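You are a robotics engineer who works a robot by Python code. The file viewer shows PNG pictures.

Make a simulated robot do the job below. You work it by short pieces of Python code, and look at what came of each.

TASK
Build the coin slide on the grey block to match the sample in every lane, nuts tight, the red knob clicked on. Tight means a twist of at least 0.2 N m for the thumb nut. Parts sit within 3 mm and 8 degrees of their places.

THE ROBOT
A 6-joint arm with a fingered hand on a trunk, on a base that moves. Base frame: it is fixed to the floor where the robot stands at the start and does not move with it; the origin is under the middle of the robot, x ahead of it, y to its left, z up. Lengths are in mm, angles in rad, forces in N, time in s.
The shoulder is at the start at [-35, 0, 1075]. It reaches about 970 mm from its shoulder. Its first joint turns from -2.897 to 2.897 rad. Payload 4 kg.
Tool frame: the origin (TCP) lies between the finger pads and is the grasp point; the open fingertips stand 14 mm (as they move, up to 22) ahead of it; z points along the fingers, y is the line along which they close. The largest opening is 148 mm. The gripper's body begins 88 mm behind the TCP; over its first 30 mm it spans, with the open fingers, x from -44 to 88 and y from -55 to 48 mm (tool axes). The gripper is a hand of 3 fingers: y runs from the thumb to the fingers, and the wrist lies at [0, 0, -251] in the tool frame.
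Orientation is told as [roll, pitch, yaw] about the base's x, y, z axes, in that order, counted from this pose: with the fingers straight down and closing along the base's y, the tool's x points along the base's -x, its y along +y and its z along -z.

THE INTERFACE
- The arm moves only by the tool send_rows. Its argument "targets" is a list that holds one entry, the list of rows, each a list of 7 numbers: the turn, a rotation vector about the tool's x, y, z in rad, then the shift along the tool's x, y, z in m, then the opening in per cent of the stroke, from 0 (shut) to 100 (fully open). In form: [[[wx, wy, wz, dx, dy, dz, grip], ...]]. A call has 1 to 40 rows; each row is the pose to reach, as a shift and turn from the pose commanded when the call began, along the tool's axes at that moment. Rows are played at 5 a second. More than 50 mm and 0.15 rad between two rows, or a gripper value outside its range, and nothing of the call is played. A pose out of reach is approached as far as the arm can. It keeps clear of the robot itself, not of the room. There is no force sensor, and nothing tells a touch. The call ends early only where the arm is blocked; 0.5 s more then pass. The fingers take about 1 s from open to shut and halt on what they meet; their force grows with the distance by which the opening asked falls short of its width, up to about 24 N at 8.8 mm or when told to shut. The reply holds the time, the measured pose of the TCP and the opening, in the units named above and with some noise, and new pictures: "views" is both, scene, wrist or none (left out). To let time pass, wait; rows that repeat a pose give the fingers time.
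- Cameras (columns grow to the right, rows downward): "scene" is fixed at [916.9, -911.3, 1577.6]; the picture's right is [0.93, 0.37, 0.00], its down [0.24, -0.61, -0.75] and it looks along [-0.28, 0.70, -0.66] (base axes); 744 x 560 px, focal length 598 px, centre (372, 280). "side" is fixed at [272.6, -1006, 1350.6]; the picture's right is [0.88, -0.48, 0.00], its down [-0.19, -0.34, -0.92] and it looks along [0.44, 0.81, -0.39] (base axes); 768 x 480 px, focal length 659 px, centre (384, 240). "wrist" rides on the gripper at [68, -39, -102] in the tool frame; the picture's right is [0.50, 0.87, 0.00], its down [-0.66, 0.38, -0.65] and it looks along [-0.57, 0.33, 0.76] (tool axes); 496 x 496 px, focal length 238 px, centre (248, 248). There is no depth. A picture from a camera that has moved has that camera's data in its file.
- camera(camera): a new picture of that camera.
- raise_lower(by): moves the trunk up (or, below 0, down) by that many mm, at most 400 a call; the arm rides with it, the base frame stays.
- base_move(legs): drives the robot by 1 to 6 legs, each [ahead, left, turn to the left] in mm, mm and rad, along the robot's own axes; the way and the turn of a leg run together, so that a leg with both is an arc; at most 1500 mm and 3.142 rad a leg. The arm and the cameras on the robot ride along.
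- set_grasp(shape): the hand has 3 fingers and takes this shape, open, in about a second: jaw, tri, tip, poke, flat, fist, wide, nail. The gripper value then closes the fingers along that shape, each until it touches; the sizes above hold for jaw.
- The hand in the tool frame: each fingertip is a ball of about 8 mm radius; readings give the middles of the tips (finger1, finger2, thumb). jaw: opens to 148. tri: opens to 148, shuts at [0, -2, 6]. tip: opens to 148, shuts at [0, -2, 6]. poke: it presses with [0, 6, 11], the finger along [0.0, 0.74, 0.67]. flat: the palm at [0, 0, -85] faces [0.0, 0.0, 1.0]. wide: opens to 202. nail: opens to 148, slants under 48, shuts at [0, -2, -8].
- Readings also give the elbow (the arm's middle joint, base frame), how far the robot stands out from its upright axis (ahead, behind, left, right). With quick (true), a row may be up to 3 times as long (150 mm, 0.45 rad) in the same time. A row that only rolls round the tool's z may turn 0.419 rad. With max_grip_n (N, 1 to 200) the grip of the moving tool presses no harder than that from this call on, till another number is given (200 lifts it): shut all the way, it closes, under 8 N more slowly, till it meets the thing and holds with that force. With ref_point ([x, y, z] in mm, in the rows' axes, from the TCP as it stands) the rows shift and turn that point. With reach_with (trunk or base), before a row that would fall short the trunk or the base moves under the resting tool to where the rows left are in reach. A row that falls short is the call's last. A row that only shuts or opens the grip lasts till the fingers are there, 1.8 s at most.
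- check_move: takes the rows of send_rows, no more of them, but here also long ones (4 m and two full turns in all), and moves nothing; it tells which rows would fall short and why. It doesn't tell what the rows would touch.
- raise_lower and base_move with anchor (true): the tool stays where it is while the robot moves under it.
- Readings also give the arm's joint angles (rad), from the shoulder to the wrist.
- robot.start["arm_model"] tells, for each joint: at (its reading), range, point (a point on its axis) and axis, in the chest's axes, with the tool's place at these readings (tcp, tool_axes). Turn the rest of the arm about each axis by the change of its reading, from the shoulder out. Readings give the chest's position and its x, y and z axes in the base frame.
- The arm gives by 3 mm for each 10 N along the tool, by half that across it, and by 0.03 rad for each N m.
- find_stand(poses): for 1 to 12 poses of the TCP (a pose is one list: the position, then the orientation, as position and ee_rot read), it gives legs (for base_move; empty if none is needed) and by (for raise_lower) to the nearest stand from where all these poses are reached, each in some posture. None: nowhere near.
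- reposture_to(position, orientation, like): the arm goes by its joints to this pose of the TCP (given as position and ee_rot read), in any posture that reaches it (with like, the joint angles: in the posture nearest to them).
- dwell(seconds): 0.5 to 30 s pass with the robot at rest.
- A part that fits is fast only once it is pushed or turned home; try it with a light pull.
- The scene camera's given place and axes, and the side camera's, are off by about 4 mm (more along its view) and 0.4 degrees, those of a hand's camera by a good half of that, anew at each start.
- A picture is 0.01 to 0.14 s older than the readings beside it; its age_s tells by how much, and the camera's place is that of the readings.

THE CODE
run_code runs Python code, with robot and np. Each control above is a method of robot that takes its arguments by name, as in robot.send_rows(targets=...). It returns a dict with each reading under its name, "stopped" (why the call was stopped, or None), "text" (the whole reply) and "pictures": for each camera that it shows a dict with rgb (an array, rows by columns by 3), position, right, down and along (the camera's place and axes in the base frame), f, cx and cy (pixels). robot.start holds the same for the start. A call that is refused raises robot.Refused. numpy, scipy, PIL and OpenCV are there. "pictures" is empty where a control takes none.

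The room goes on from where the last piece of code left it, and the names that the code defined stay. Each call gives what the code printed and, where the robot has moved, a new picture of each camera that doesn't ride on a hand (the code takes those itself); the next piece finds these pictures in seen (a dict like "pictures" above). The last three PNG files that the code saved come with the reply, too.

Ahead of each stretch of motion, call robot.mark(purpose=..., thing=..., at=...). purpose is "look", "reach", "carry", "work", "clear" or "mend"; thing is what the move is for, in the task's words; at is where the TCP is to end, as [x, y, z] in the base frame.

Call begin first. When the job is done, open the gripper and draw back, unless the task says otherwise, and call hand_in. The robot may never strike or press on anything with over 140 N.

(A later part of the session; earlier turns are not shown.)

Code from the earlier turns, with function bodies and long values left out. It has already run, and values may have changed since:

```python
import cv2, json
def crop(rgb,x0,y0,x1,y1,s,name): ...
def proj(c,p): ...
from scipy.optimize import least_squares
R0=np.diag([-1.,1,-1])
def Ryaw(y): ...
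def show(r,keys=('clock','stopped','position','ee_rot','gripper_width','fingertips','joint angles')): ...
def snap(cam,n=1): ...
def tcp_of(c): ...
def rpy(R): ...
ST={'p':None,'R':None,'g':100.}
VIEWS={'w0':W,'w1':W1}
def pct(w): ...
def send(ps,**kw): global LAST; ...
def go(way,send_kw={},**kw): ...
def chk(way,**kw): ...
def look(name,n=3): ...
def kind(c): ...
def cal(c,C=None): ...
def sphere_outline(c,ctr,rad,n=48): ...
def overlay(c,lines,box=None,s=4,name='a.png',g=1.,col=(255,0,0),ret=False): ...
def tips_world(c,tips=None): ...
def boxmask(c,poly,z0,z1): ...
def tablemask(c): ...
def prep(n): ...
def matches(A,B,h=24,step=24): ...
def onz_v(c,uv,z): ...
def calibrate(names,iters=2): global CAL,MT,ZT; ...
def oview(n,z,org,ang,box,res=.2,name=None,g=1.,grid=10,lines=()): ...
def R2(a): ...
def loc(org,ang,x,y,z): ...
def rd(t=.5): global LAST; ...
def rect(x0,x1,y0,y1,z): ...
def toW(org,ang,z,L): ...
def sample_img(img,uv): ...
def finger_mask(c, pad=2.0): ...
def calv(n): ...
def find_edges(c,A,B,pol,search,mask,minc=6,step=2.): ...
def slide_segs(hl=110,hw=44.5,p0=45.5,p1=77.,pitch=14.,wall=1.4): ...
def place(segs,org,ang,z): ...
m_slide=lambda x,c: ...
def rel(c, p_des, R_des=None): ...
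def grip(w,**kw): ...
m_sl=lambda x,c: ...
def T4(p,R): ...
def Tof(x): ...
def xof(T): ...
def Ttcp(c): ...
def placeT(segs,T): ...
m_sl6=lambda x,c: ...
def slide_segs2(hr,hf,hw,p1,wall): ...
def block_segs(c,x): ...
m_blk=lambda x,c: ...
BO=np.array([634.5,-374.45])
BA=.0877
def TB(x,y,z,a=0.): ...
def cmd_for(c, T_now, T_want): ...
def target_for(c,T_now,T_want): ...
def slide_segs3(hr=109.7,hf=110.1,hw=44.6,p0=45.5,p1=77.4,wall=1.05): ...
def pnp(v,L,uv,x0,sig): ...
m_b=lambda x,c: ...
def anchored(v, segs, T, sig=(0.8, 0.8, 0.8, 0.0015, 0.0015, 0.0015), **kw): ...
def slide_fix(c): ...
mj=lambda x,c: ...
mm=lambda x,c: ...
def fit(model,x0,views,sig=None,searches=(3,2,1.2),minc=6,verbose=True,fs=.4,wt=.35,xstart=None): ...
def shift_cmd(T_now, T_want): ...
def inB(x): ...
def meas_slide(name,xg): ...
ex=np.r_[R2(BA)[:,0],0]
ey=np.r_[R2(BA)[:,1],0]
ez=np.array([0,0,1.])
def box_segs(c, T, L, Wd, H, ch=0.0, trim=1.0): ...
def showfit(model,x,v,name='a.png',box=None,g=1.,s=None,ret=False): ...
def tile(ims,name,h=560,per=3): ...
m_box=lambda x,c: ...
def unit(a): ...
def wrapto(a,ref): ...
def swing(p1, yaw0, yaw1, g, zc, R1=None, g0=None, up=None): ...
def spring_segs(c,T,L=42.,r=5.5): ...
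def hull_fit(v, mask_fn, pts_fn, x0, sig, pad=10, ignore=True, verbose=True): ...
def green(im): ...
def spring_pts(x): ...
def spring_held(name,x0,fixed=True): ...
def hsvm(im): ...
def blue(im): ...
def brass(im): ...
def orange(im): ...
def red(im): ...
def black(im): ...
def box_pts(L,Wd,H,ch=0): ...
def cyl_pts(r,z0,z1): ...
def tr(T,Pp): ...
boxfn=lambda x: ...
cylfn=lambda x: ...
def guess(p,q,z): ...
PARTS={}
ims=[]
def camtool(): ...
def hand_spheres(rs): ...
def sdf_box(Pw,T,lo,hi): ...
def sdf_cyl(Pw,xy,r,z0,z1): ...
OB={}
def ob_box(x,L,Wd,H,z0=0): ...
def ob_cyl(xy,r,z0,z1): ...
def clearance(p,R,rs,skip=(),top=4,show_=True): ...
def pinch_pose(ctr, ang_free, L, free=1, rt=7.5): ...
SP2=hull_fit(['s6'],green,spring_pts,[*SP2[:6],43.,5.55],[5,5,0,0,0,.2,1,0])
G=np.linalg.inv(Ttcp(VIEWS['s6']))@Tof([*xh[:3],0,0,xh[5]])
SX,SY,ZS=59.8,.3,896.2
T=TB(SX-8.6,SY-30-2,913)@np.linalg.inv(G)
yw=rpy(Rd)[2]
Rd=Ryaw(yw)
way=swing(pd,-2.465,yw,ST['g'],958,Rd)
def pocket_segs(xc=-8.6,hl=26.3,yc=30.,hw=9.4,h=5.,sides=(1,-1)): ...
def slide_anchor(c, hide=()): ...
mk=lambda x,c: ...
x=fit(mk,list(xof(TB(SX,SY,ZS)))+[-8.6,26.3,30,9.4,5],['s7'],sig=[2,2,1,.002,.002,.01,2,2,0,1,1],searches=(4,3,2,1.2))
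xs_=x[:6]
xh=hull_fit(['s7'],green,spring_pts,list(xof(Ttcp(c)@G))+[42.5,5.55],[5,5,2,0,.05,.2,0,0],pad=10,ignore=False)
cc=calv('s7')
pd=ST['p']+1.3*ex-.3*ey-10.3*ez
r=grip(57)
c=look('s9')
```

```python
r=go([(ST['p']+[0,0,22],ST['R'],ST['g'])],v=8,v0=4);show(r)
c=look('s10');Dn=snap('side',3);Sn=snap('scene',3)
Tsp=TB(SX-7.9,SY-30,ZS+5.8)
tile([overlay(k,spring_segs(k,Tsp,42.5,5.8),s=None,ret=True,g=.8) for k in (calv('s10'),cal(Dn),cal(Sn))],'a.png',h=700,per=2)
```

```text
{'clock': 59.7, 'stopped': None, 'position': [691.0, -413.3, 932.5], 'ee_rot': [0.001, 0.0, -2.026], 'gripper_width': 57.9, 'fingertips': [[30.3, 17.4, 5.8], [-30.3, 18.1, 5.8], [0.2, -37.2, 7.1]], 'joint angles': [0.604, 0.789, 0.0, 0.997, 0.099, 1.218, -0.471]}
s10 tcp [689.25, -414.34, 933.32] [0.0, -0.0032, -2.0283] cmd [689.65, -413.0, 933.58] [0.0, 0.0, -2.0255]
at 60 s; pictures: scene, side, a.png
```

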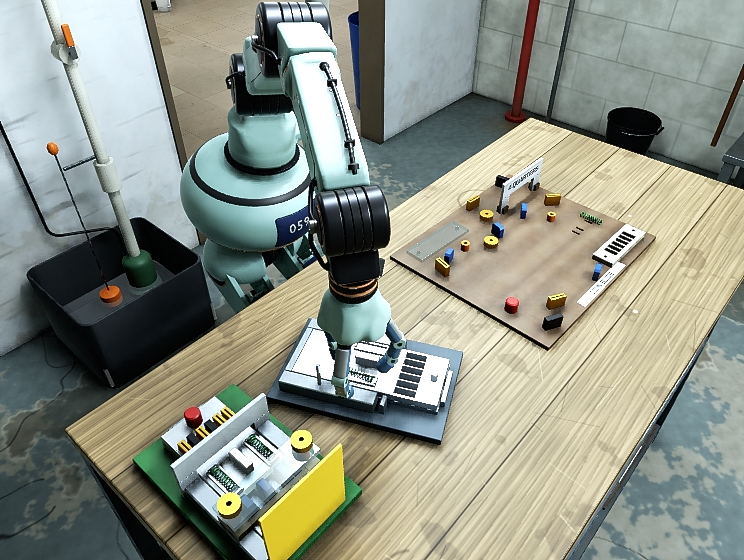

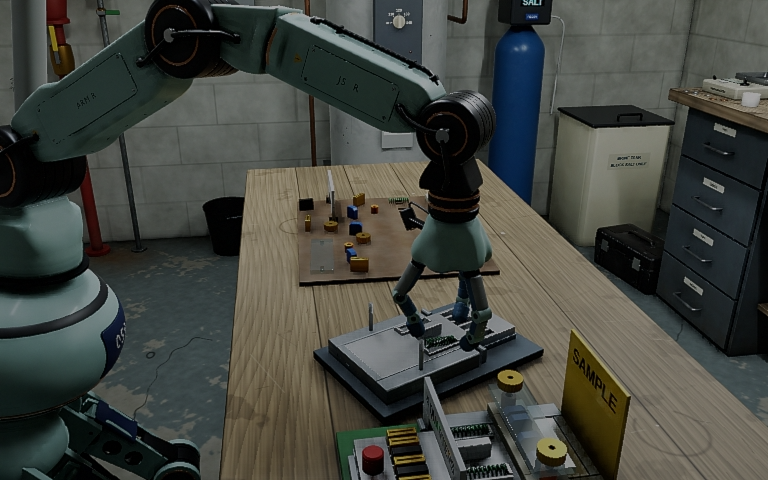

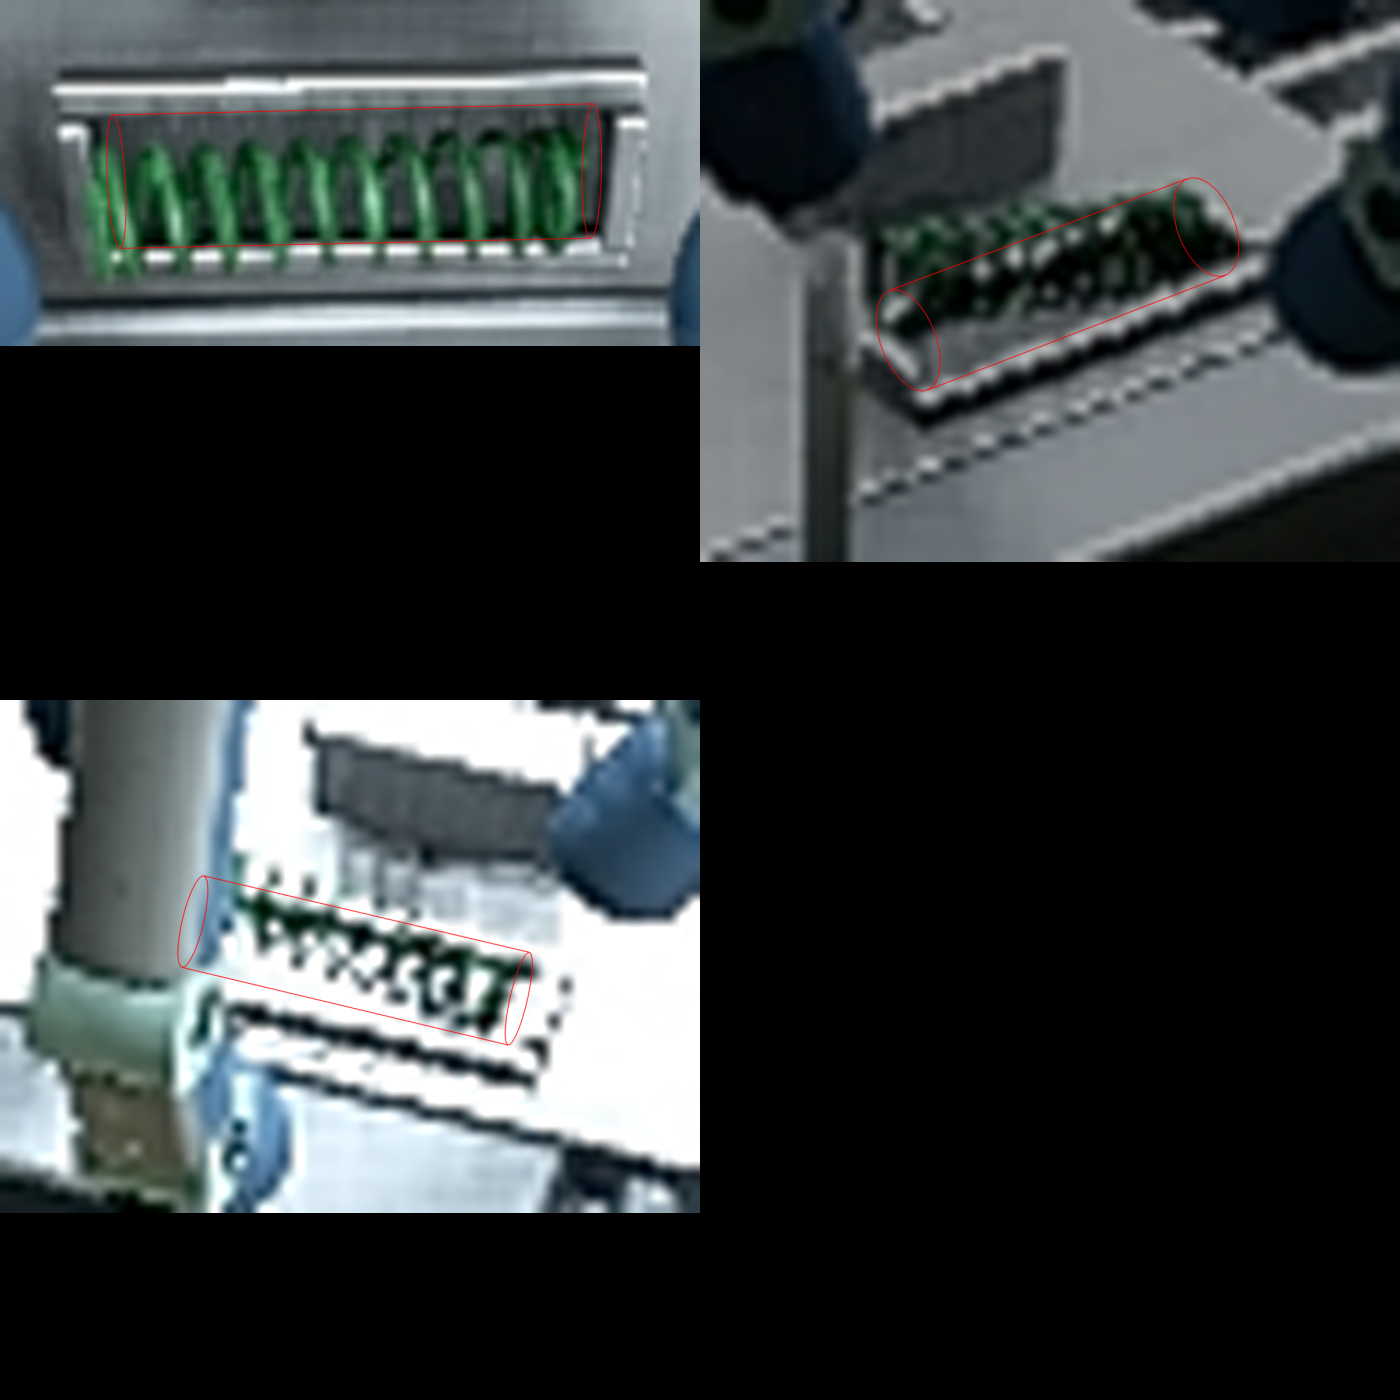

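```python
pb=loc(BO,BA,50.5,-47.7,916.5)
robot.mark(purpose='mend',thing='first spring (nudge it off the rim into its pocket)',at=(pb+6*ex).round(1).tolist())
R_=Ryaw(BA-np.pi/2-np.pi/6)
r=go([(pb+[0,0,6],R_,ST['g']),(pb,R_,ST['g'])],v=8,blend=3,v1=3,send_kw=dict(views='none'))
r=go([(pb+6*ex,R_,ST['g'])],v=2,v0=2,v1=2);show(r)
c=look('s11');Dn=snap('side',3);Sn=snap('scene',3)
tile([overlay(k,spring_segs(k,Tsp,42.5,5.8),s=None,ret=True,g=.8) for k in (calv('s11'),cal(Dn))],'a.png',h=700,per=2)
```

```text
{'clock': 61.6, 'stopped': None, 'position': [694.6, -417.6, 916.4], 'ee_rot': [-0.001, -0.003, -2.008], 'gripper_width': 57.9, 'fingertips': [[30.3, 17.4, 5.8], [-30.3, 18.1, 5.8], [0.2, -37.2, 7.1]], 'joint angles': [0.6, 0.827, 0.0, 0.967, 0.099, 1.21, -0.487]}
s11 tcp [693.89, -418.3, 916.34] [-0.0007, -0.001, -2.009] cmd [694.96, -417.02, 916.5] [0.0, 0.0, -2.0067]
at 62 s; pictures: scene, side, a.png
```

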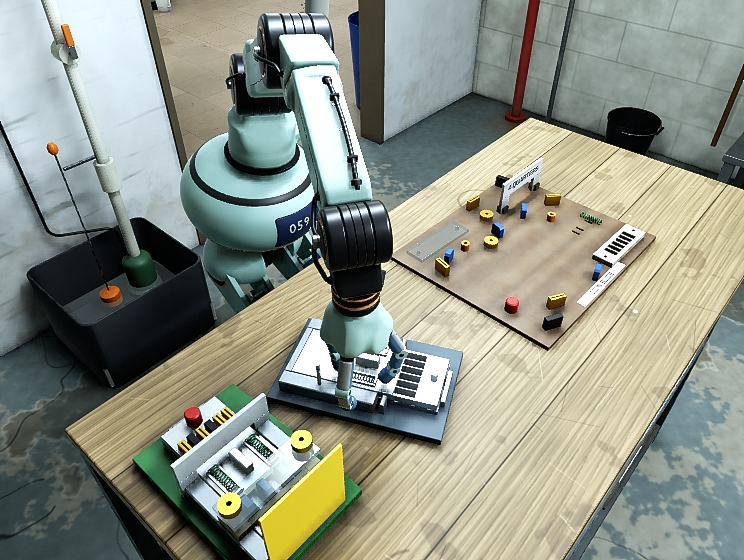

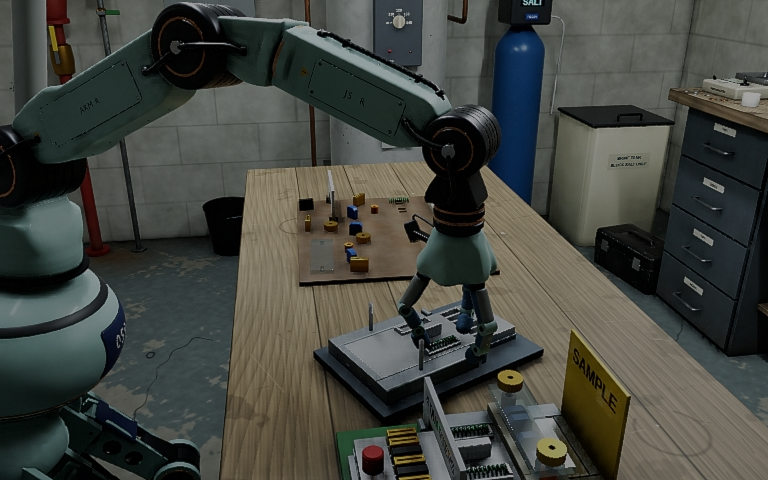

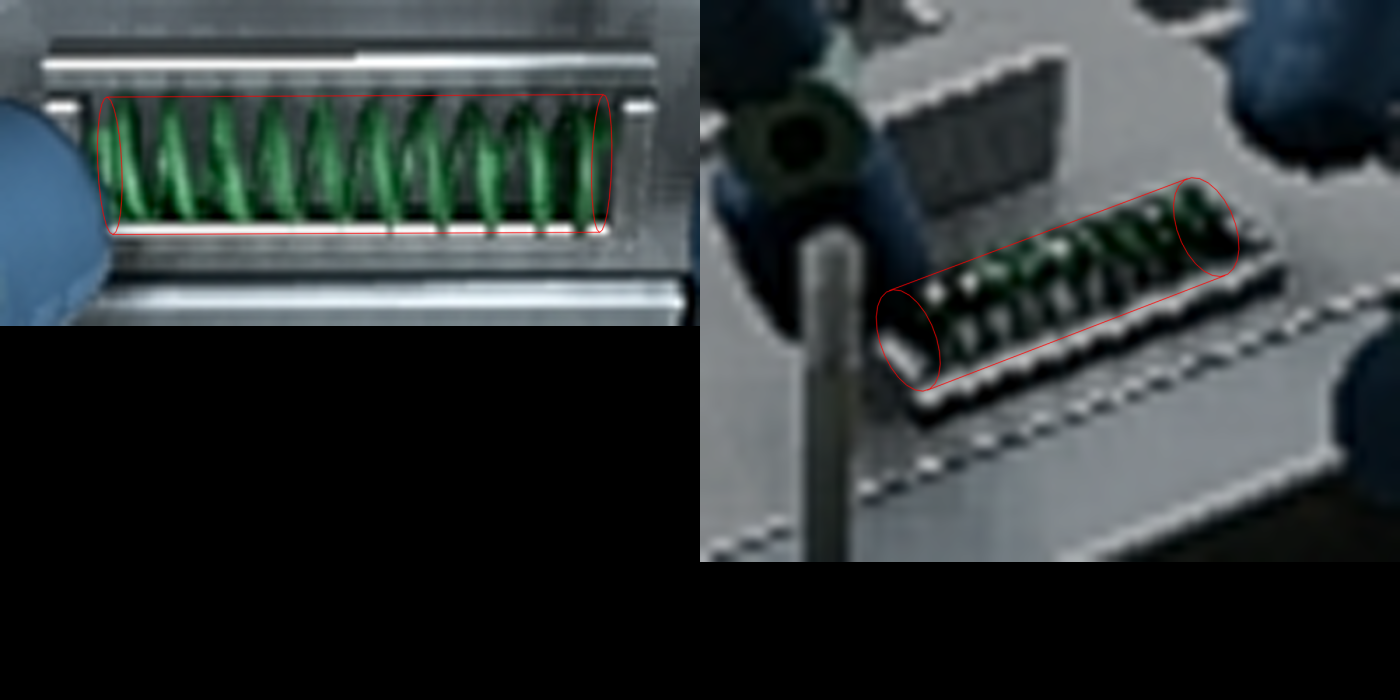

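```python
del OB['spring2']
pg,yaw,rc=pinch_pose([*SP2[:2],884.2],SP2[5]+np.pi/2,42.5,free=2,rt=7.);yaw=wrapto(yaw,-3.5);print(pg,yaw,rc)
clearance(pg,Ryaw(yaw),37.)
way=swing(pg+[0,0,16],-2.007,yaw,pct(58),958);way[0]=(way[0][0]-2*ex,way[0][1],way[0][2]);chk(way+[(pg,Ryaw(yaw),pct(58))])
robot.mark(purpose='reach',thing='second spring',at=pg.round(1).tolist())
r=go(way,v1=3);show(r)
c=look('t1')
xa=hull_fit(['t1'],green,spring_pts,[*SP2[:6],43.,5.55],[5,5,0,0,0,.2,1,0])
cc=calv('t1');overlay(cc,spring_segs(cc,Tof(xa),*xa[6:])+[sphere_outline(cc,t,8) for t in tips_world(c)],box=(100,100,400,340),s=4)
```

```text
[960.1 183.2 884.2] -3.5130964488868575 32.620290209213856
[(0.2, 'board', 'f1'), (16.0, 'gate', 'f1'), (24.8, 'insC', 'f2'), (34.0, 'spB', 'f2')]
23 every row is in reach
fingertips at the last pose, as now bent (base frame): [[983.0, 154.0, 878.0], [925.0, 177.0, 878.0], [974.0, 217.0, 878.0]]
{'clock': 66.5, 'stopped': None, 'position': [960.4, 181.7, 899.6], 'ee_rot': [0.0, 0.0, 2.767], 'gripper_width': 57.9, 'fingertips': [[30.3, 17.4, 5.8], [-30.3, 18.1, 5.8], [0.2, -37.2, 7.1]], 'joint angles': [-0.436, 0.97, 0.0, 0.703, -0.075, 1.314, 2.098]}
t1 tcp [960.36, 183.85, 899.64] [0.0002, 0.0011, 2.7687] cmd [960.08, 183.22, 900.2] [0.0, 0.0, 2.7701]
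hull [952.572, 167.714, 875.5, 0.0, 0.0, -0.358, 43.227, 5.55] med px 0.2 34
a.png box 100 100 400 340 scale 4
at 67 s; pictures: scene, side, a.png
```

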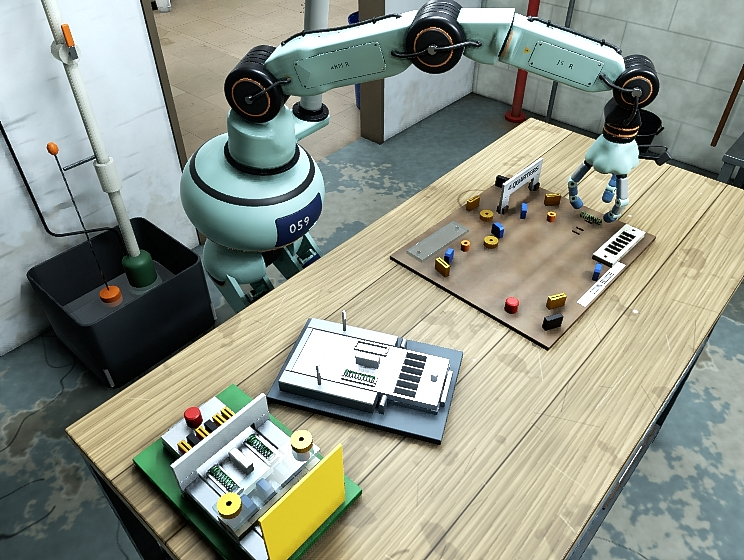

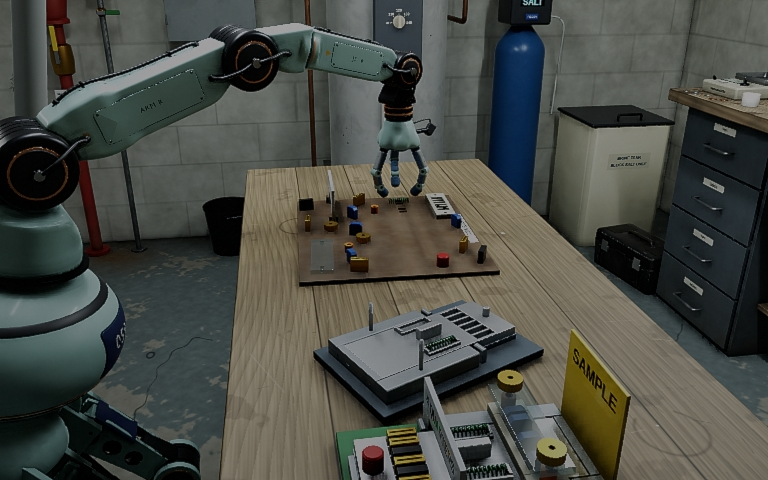

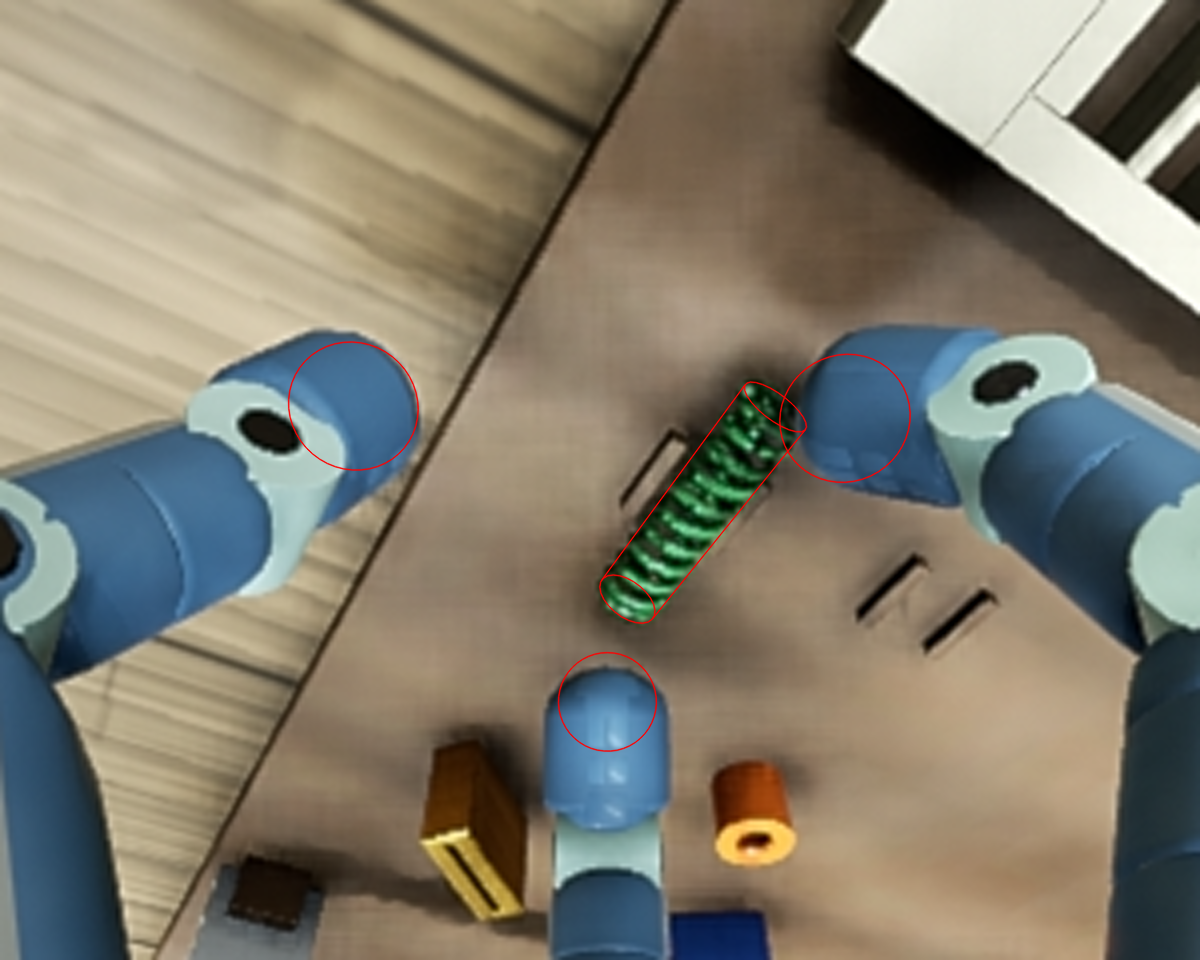

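```python
pg,yaw,rc=pinch_pose([*xa[:2],884.3],-.367+np.pi/2,42.5,free=2,rt=6.3);yaw=wrapto(yaw,-3.5)
pd,Rd=rel(c,pg,Ryaw(yaw))
r=go([(pd+[0,0,8],Rd,ST['g']),(pd,Rd,ST['g'])],v=7,blend=4,v1=3,send_kw=dict(views='none'));show(r)
r=grip(42.2,max_grip_n=5,views='none');show(r)
robot.mark(purpose='carry',thing='second spring',at=[683,-328,915])
p0=ST['p'].copy()
r=send([(p0,Rd,ST['g'])]*2+[(p0+[0,0,z],Rd,ST['g']) for z in (4,11,19,25,28)]);show(r)
c=look('t2')
x0=[*(tcp_of(c)[0]-12*unit(-.367+np.pi/2)-[0,0,8.5]),0,0,-.367]
xh=hull_fit(['t2'],green,spring_pts,list(x0)+[43.2,5.6],[5,5,2,0,.1,.2,0,0],pad=14)
cc=calv('t2');overlay(cc,spring_segs(cc,Tof(xh),43.2,5.6)+[sphere_outline(cc,t,8) for t in tips_world(c)],box=(160,150,360,330),s=6)
```

```text
{'clock': 67.4, 'stopped': None, 'position': [959.1, 180.9, 884.9], 'ee_rot': [0.001, -0.002, 2.777], 'gripper_width': 57.9, 'fingertips': [[30.3, 17.4, 5.8], [-30.3, 18.1, 5.8], [0.2, -37.2, 7.1]], 'joint angles': [-0.433, 0.972, 0.0, 0.747, -0.075, 1.271, 2.089]}
{'clock': 69.0, 'stopped': None, 'position': [959.2, 181.0, 885.0], 'ee_rot': [-0.001, -0.002, 2.777], 'gripper_width': 45.1, 'fingertips': [[27.0, 12.5, 5.7], [-27.1, 13.0, 5.4], [-0.1, -27.3, 3.4]], 'joint angles': [-0.435, 0.972, 0.0, 0.747, -0.075, 1.269, 2.089]}
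{'clock': 70.9, 'stopped': None, 'position': [958.4, 180.5, 912.2], 'ee_rot': [-0.001, -0.002, 2.777], 'gripper_width': 45.3, 'fingertips': [[27.0, 12.5, 5.7], [-27.1, 13.0, 5.4], [-0.1, -27.3, 3.4]], 'joint angles': [-0.436, 0.948, 0.0, 0.716, -0.073, 1.325, 2.087]}
t2 tcp [958.03, 181.19, 911.54] [0.0027, -0.0005, 2.7775] cmd [957.99, 181.92, 912.86] [-0.0002, -0.0011, 2.776]
hull [953.259, 168.467, 903.183, 0.0, -0.007, -0.42, 43.2, 5.6] med px 0.04 1
a.png box 160 150 360 330 scale 6
at 71 s; pictures: scene, side, a.png
```

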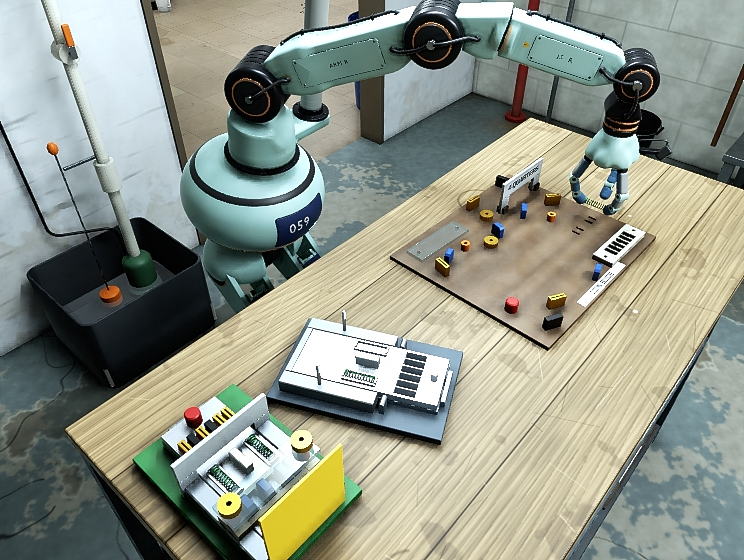

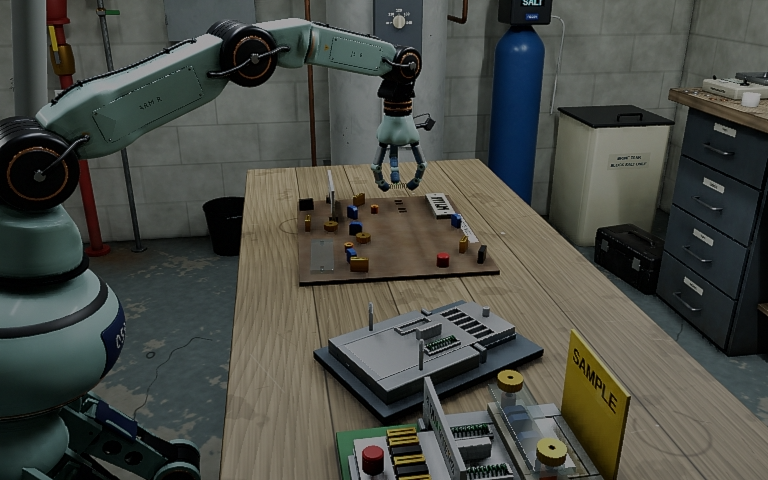

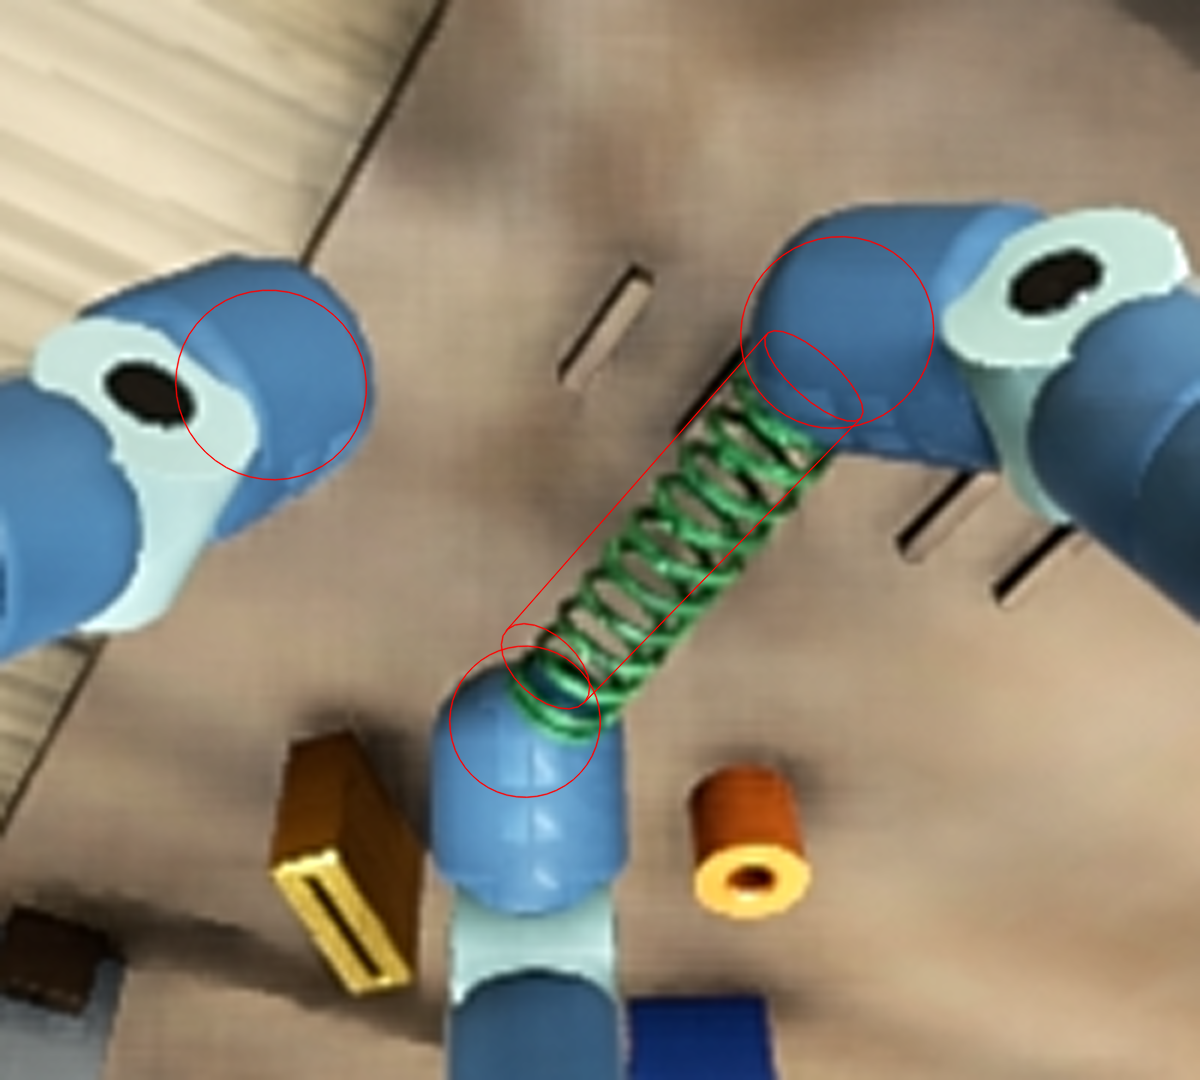

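```python
def hull_fit(v,mask_fn,pts_fn,x0,sig,pad=10,ignore=True,verbose=True,skipdir=None):
    cs=[calv(u) if not (isinstance(u,dict) and 'raw' in u) else u for u in (v if isinstance(v,list) else [v])];x0=np.array(x0,float);sig=np.array(sig,float);free=sig>0;x=x0.copy()
    A=np.linspace(0,2*np.pi,72,endpoint=False);N=np.c_[np.cos(A),np.sin(A)];data=[]
    for c in cs:
        uv=proj(c,pts_fn(x0));m=np.zeros(c['rgb'].shape[:2],np.uint8);cv2.fillConvexPoly(m,cv2.convexHull(uv.astype(np.int32)),1);m=cv2.dilate(m,np.ones((2*pad+1,2*pad+1),np.uint8))
        U=4;ys,xs=np.nonzero(m);x0_,x1_,y0_,y1_=xs.min(),xs.max()+1,ys.min(),ys.max()+1
        big=cv2.resize(c['rgb'][y0_:y1_,x0_:x1_],None,fx=U,fy=U,interpolation=cv2.INTER_LINEAR);k=mask_fn(big)&(cv2.resize(m[y0_:y1_,x0_:x1_],None,fx=U,fy=U,interpolation=cv2.INTER_NEAREST)>0)
        k=cv2.morphologyEx(k.astype(np.uint8),cv2.MORPH_OPEN,np.ones((3,3),np.uint8));yy,xx=np.nonzero(k);q=np.c_[(xx+.5)/U+x0_,(yy+.5)/U+y0_]
        d=q@N.T;h=d.max(0);fm=finger_mask(c,1.) if ignore else np.zeros_like(m);e=q[d.argmax(0)];ok=fm[e[:,1].astype(int),e[:,0].astype(int)]==0
        if skipdir is not None and kind(c)=='wrist': ok&=N@np.array(skipdir)/np.linalg.norm(skipdir)<.02
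        data.append((h,ok))
    def f(y):
        xx=x.copy();xx[free]=y;P_=pts_fn(xx);r=np.concatenate([((proj(c,P_)@N.T).max(0)-h)[ok] for c,(h,ok) in zip(cs,data)])
        f.r=r;return np.r_[np.sign(r)*np.sqrt(np.log1p(r*r)),(y-x0[free])/sig[free]]
    s=least_squares(f,x[free],x_scale=np.minimum(sig[free],1));x[free]=s.x;f(s.x)
    if verbose: print('hull',np.round(x,3).tolist(),'med px',np.round(np.median(abs(f.r)),2),len(f.r))
    return x
def spring_in_hand(name):
    c=VIEWS[name];Tt=Ttcp(c);Rf=T4([0,0,0],R0)
    fn=lambda x:tr(Tt,spring_pts(x))
    x=hull_fit([name],green,fn,[0,14.,8.,0,0,0,44.,5.6],[1,4,1.5,0,.02,.06,.5,0],pad=10,ignore=False,skipdir=(1,-1.25))
    return x
xg=spring_in_hand('t2');G=Tof(xg)@T4([0,0,0],R0)
cc=calv('t2');overlay(cc,spring_segs(cc,Ttcp(c)@G,44,5.6),box=(160,150,360,330),s=6,name='b.png')
xw=xof(Ttcp(c)@G);G=np.linalg.inv(Ttcp(c))@Tof([*xw[:3],0,0,wrapto(xw[5],0) if abs(xw[5])<1.5 else xw[5]-np.pi*np.sign(xw[5])])
T=TB(SX-7.9,SY+30+1,913)@np.linalg.inv(G);pd=T[:3,3];yw=wrapto(rpy(T[:3,:3])[2],-3);Rd=Ryaw(yw);print(pd,yw)
way=swing(pd,-3.51,yw,ST['g'],958,Rd)
r=go(way,v=36,acc=10,v1=3);show(r)
c=look('t3');crop(c['rgb'],0,0,496,496,2.5,'a.png')
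```

```text
hull [-0.788, 14.286, 5.951, 0.0, -0.007, 0.005, 44.1, 5.6] med px 0.09 36
b.png box 160 150 360 330 scale 6
[ 682.9 -324.4  918.9] -3.049180630416628
{'clock': 75.9, 'stopped': None, 'position': [682.5, -324.8, 919.9], 'ee_rot': [-0.001, -0.003, -3.051], 'gripper_width': 45.3, 'fingertips': [[27.0, 12.5, 5.7], [-27.1, 13.0, 5.4], [-0.1, -27.3, 3.4]], 'joint angles': [0.515, 0.59, 0.0, 1.407, 0.096, 1.004, 0.625]}
t3 tcp [681.76, -326.33, 919.89] [-0.001, -0.0048, -3.0504] cmd [682.93, -324.41, 918.91] [0.0, 0.0, -3.0492]
at 76 s; pictures: scene, side, b.png, a.png
```

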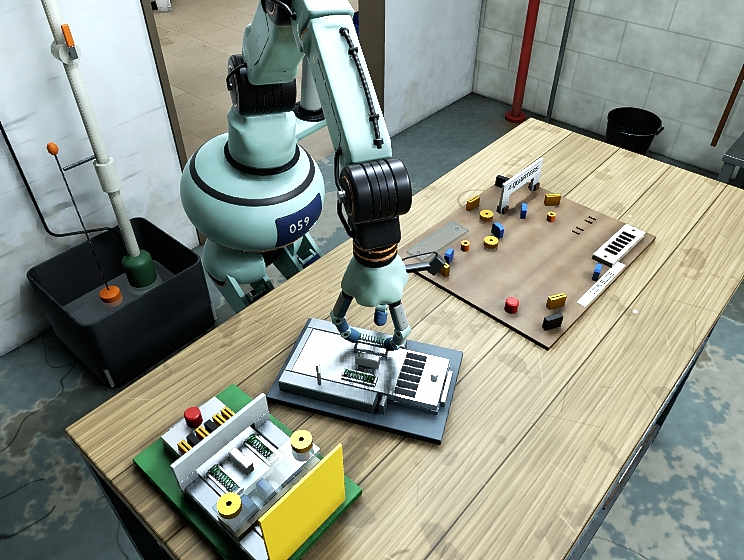

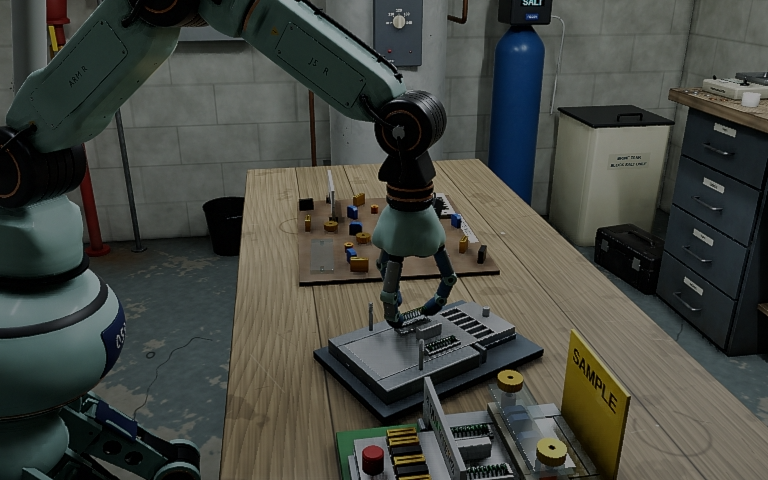

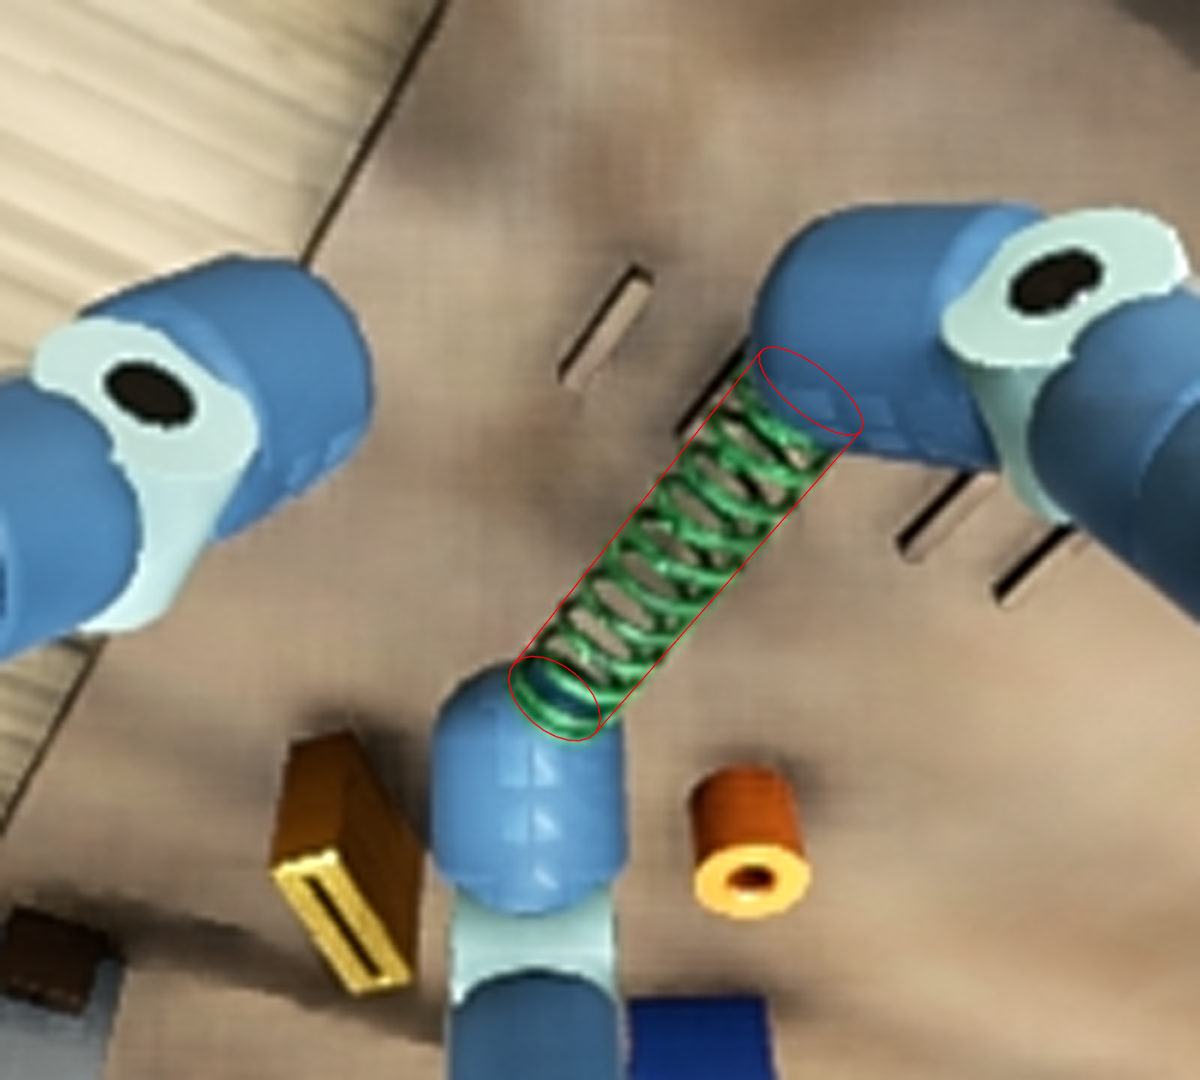

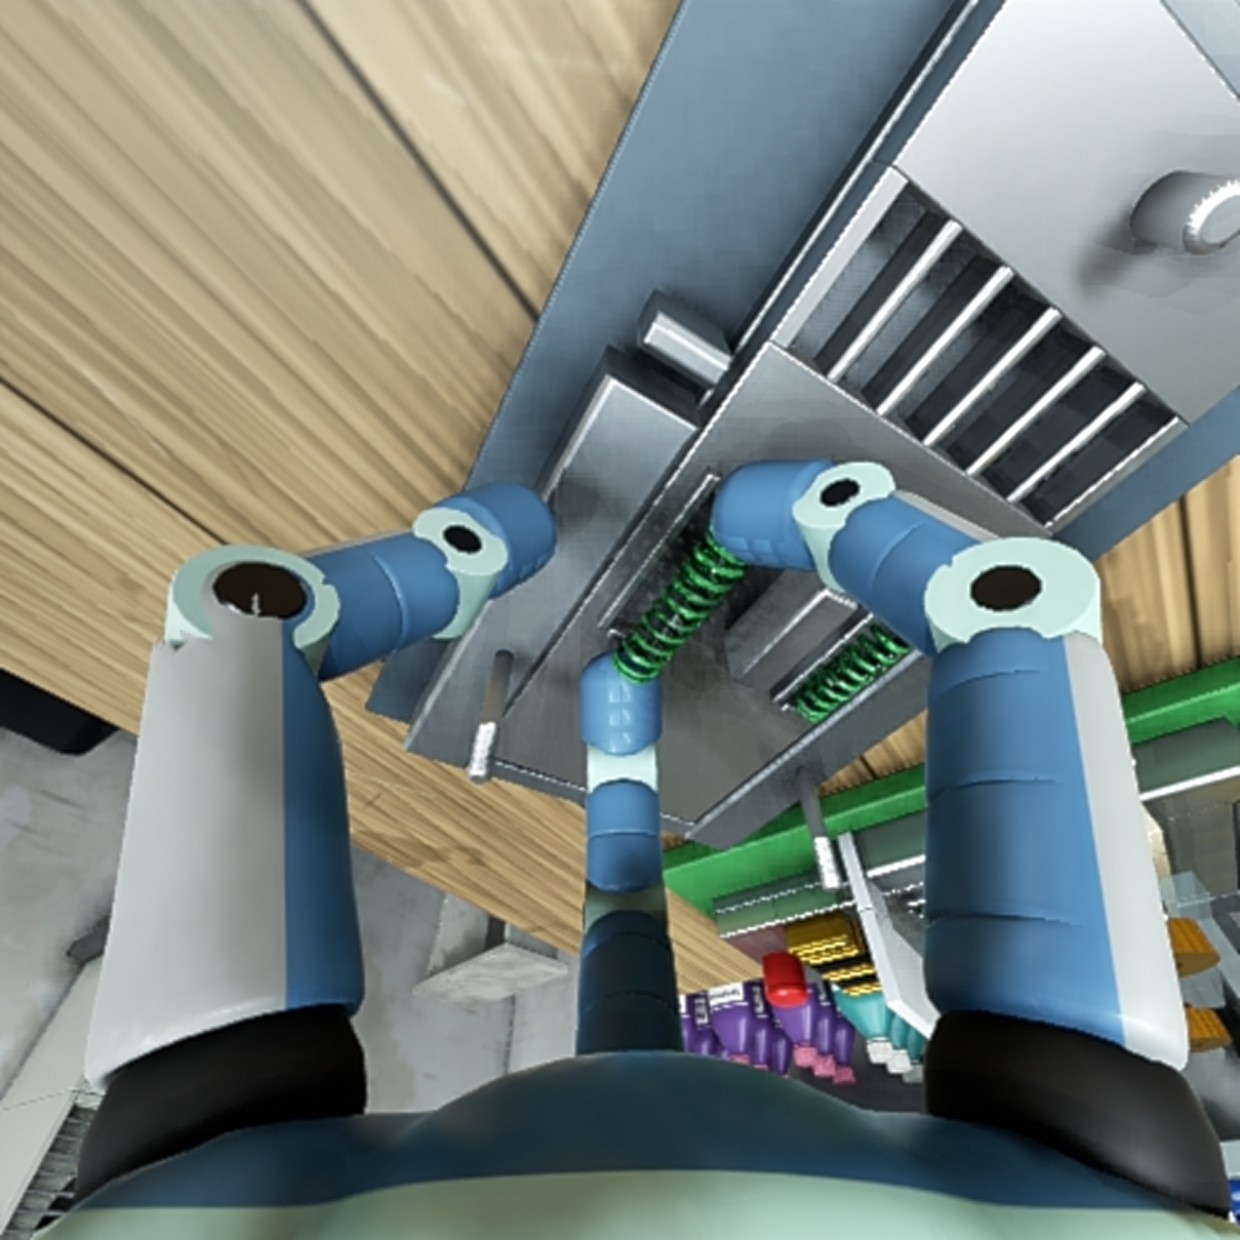

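```python
BLKA=[((-40,67.6,.8),(82,67.6,.8),None),((84,49,.8),(84,66,.8),0),((0,85,-21.2),(186,85,-21.2),0),((100,-85,-21.2),(186,-85,-21.2),0)]
def anchor(name,hide=(),extra=True,verbose=True,**kw):
    c=calv(name);segs=placeT(slide_anchor(c,hide),T4([SX,SY,0],np.eye(3)))+(BLKA if extra else [])
    a=anchored(c,segs,TB(0,0,ZS),searches=(4,2.5,1.5,1.2),verbose=verbose,**kw);a['segs']=placeT(segs,TB(0,0,ZS));return a
def tcpA(a): return a['Di']@Ttcp(a['raw'])
a=anchor('t3');print('tcp in block',inB(xof(tcpA(a))))
Tw=tcpA(a)@G;print('spring by wrist',inB(xof(Tw)))
Sn=snap('scene',4);Dn=snap('side',4)
xh=hull_fit([a,Sn],green,spring_pts,list(xof(Tw))+[44,5.6],[2,2,2,0,.02,.05,0,0],pad=4,ignore=False,skipdir=(1,-1.25));print(inB(xh[:6]))
Tsp=TB(SX-7.9,SY+30,ZS+5.8)
ims=[overlay(k,spring_segs(k,Tof(xh),44,5.6)+[[A,B] for A,B,_ in placeT(pocket_segs(-7.9,26.4,30,9.4,4.5,(1,)),TB(SX,SY,ZS))],s=None,ret=True,g=.8) for k in (a,cal(Sn),cal(Dn))]
ims.append(overlay(a,[[A,B] for A,B,p in a['segs'] if p is not None],box=(150,0,496,300),s=None,ret=True))
tile(ims,'a.png',h=700,per=2)
```

```text
fit [-0.958, -1.69, -0.749, -0.003, 0.0, -0.001] sd [0.206, 0.146, 0.172, 0.001, 0.001, 0.001] n 654 med px 0.28
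tcp in block [52.4798, 45.6344, 920.4831, -3.1378, 0.0042, 0.004]
spring by wrist [51.7235, 31.368, 914.4821, 0.0065, 0.0037, -0.0007]
Traceback (most recent call last):
  File "code55", line 10, in <module>
    xh=hull_fit([a,Sn],green,spring_pts,list(xof(Tw))+[44,5.6],[2,2,2,0,.02,.05,0,0],pad=4,ignore=False,skipdir=(1,-1.25));print(inB(xh[:6]))
  File "code54", line 10, in hull_fit
    d=q@N.T;h=d.max(0);fm=finger_mask(c,1.) if ignore else np.zeros_like(m);e=q[d.argmax(0)];ok=fm[e[:,1].astype(int),e[:,0].astype(int)]==0
              ~~~~~^^^
ValueError: zero-size array to reduction operation maximum which has no identity
at 76 s; pictures: none, as the robot has not moved
```

```python
xh=xof(Tw)
ims=[overlay(k,spring_segs(k,Tof(xh),44,5.6)+[[A,B] for A,B,_ in placeT(pocket_segs(-7.9,26.4,30,9.4,4.5,(1,)),TB(SX,SY,ZS))],s=None,ret=True,g=.8) for k in (a,cal(Sn),cal(Dn))]
ims.append(overlay(a,[[A,B] for A,B,p in a['segs'] if p is not None],box=(150,0,496,300),s=None,ret=True))
tile(ims,'a.png',h=700,per=2)
```

```text
at 76 s; pictures: a.png
```

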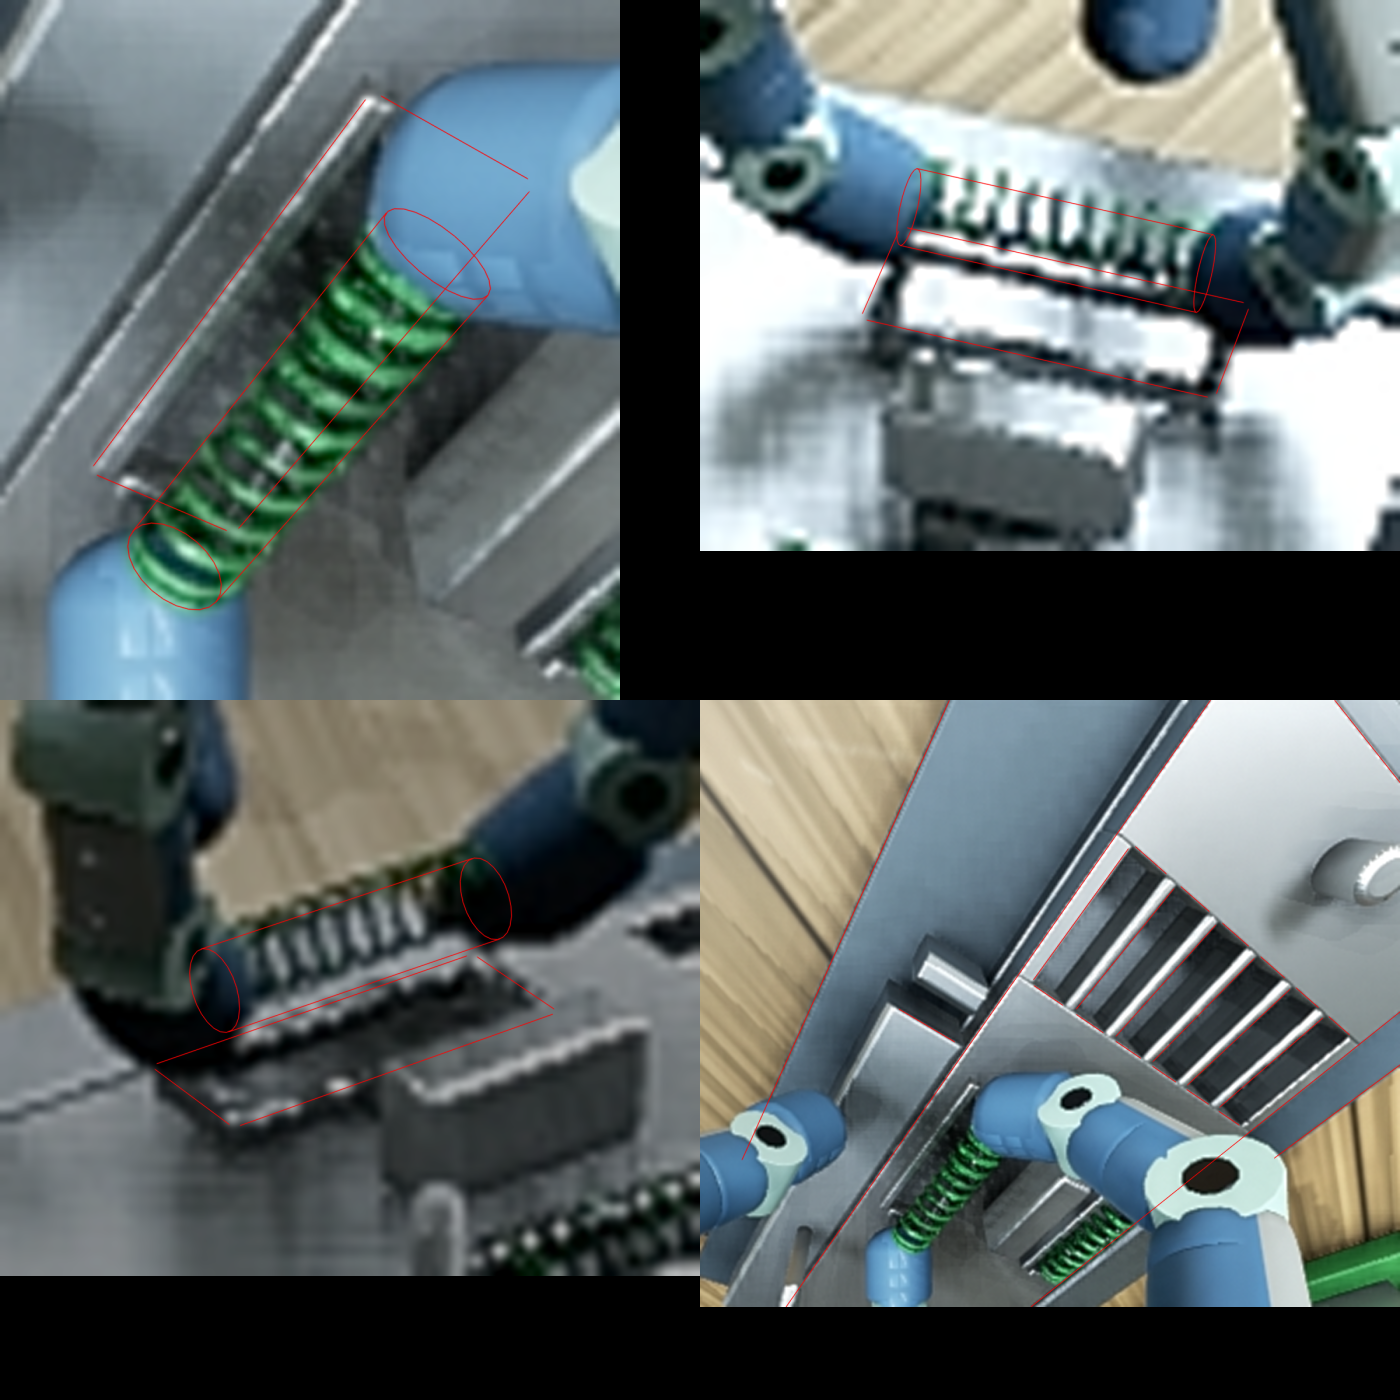

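```python
pd=ST['p']-.5*ex-.4*ey-4.8*ez
r=go([(pd,ST['R'],ST['g'])],v=2.5,v0=2,v1=2);show(r)
c=look('t4');a=anchor('t4');print('tcp in block',inB(xof(tcpA(a))))
```

```text
{'clock': 76.8, 'stopped': None, 'position': [682.6, -324.0, 915.4], 'ee_rot': [-0.001, -0.003, -3.051], 'gripper_width': 45.3, 'fingertips': [[27.0, 12.5, 5.7], [-27.1, 13.0, 5.4], [-0.1, -27.3, 3.4]], 'joint angles': [0.513, 0.593, 0.0, 1.414, 0.096, 0.993, 0.625]}
t4 tcp [682.49, -324.99, 914.79] [-0.0007, -0.0031, -3.0514] cmd [682.46, -324.85, 914.11] [0.0, 0.0, -3.0492]
fit [-0.002, -1.143, -1.794, -0.003, -0.0, -0.001] sd [0.2, 0.14, 0.159, 0.001, 0.001, 0.001] n 660 med px 0.3
tcp in block [52.275, 46.4322, 916.4639, -3.138, 0.0032, 0.0034]
at 77 s; pictures: scene, side
```

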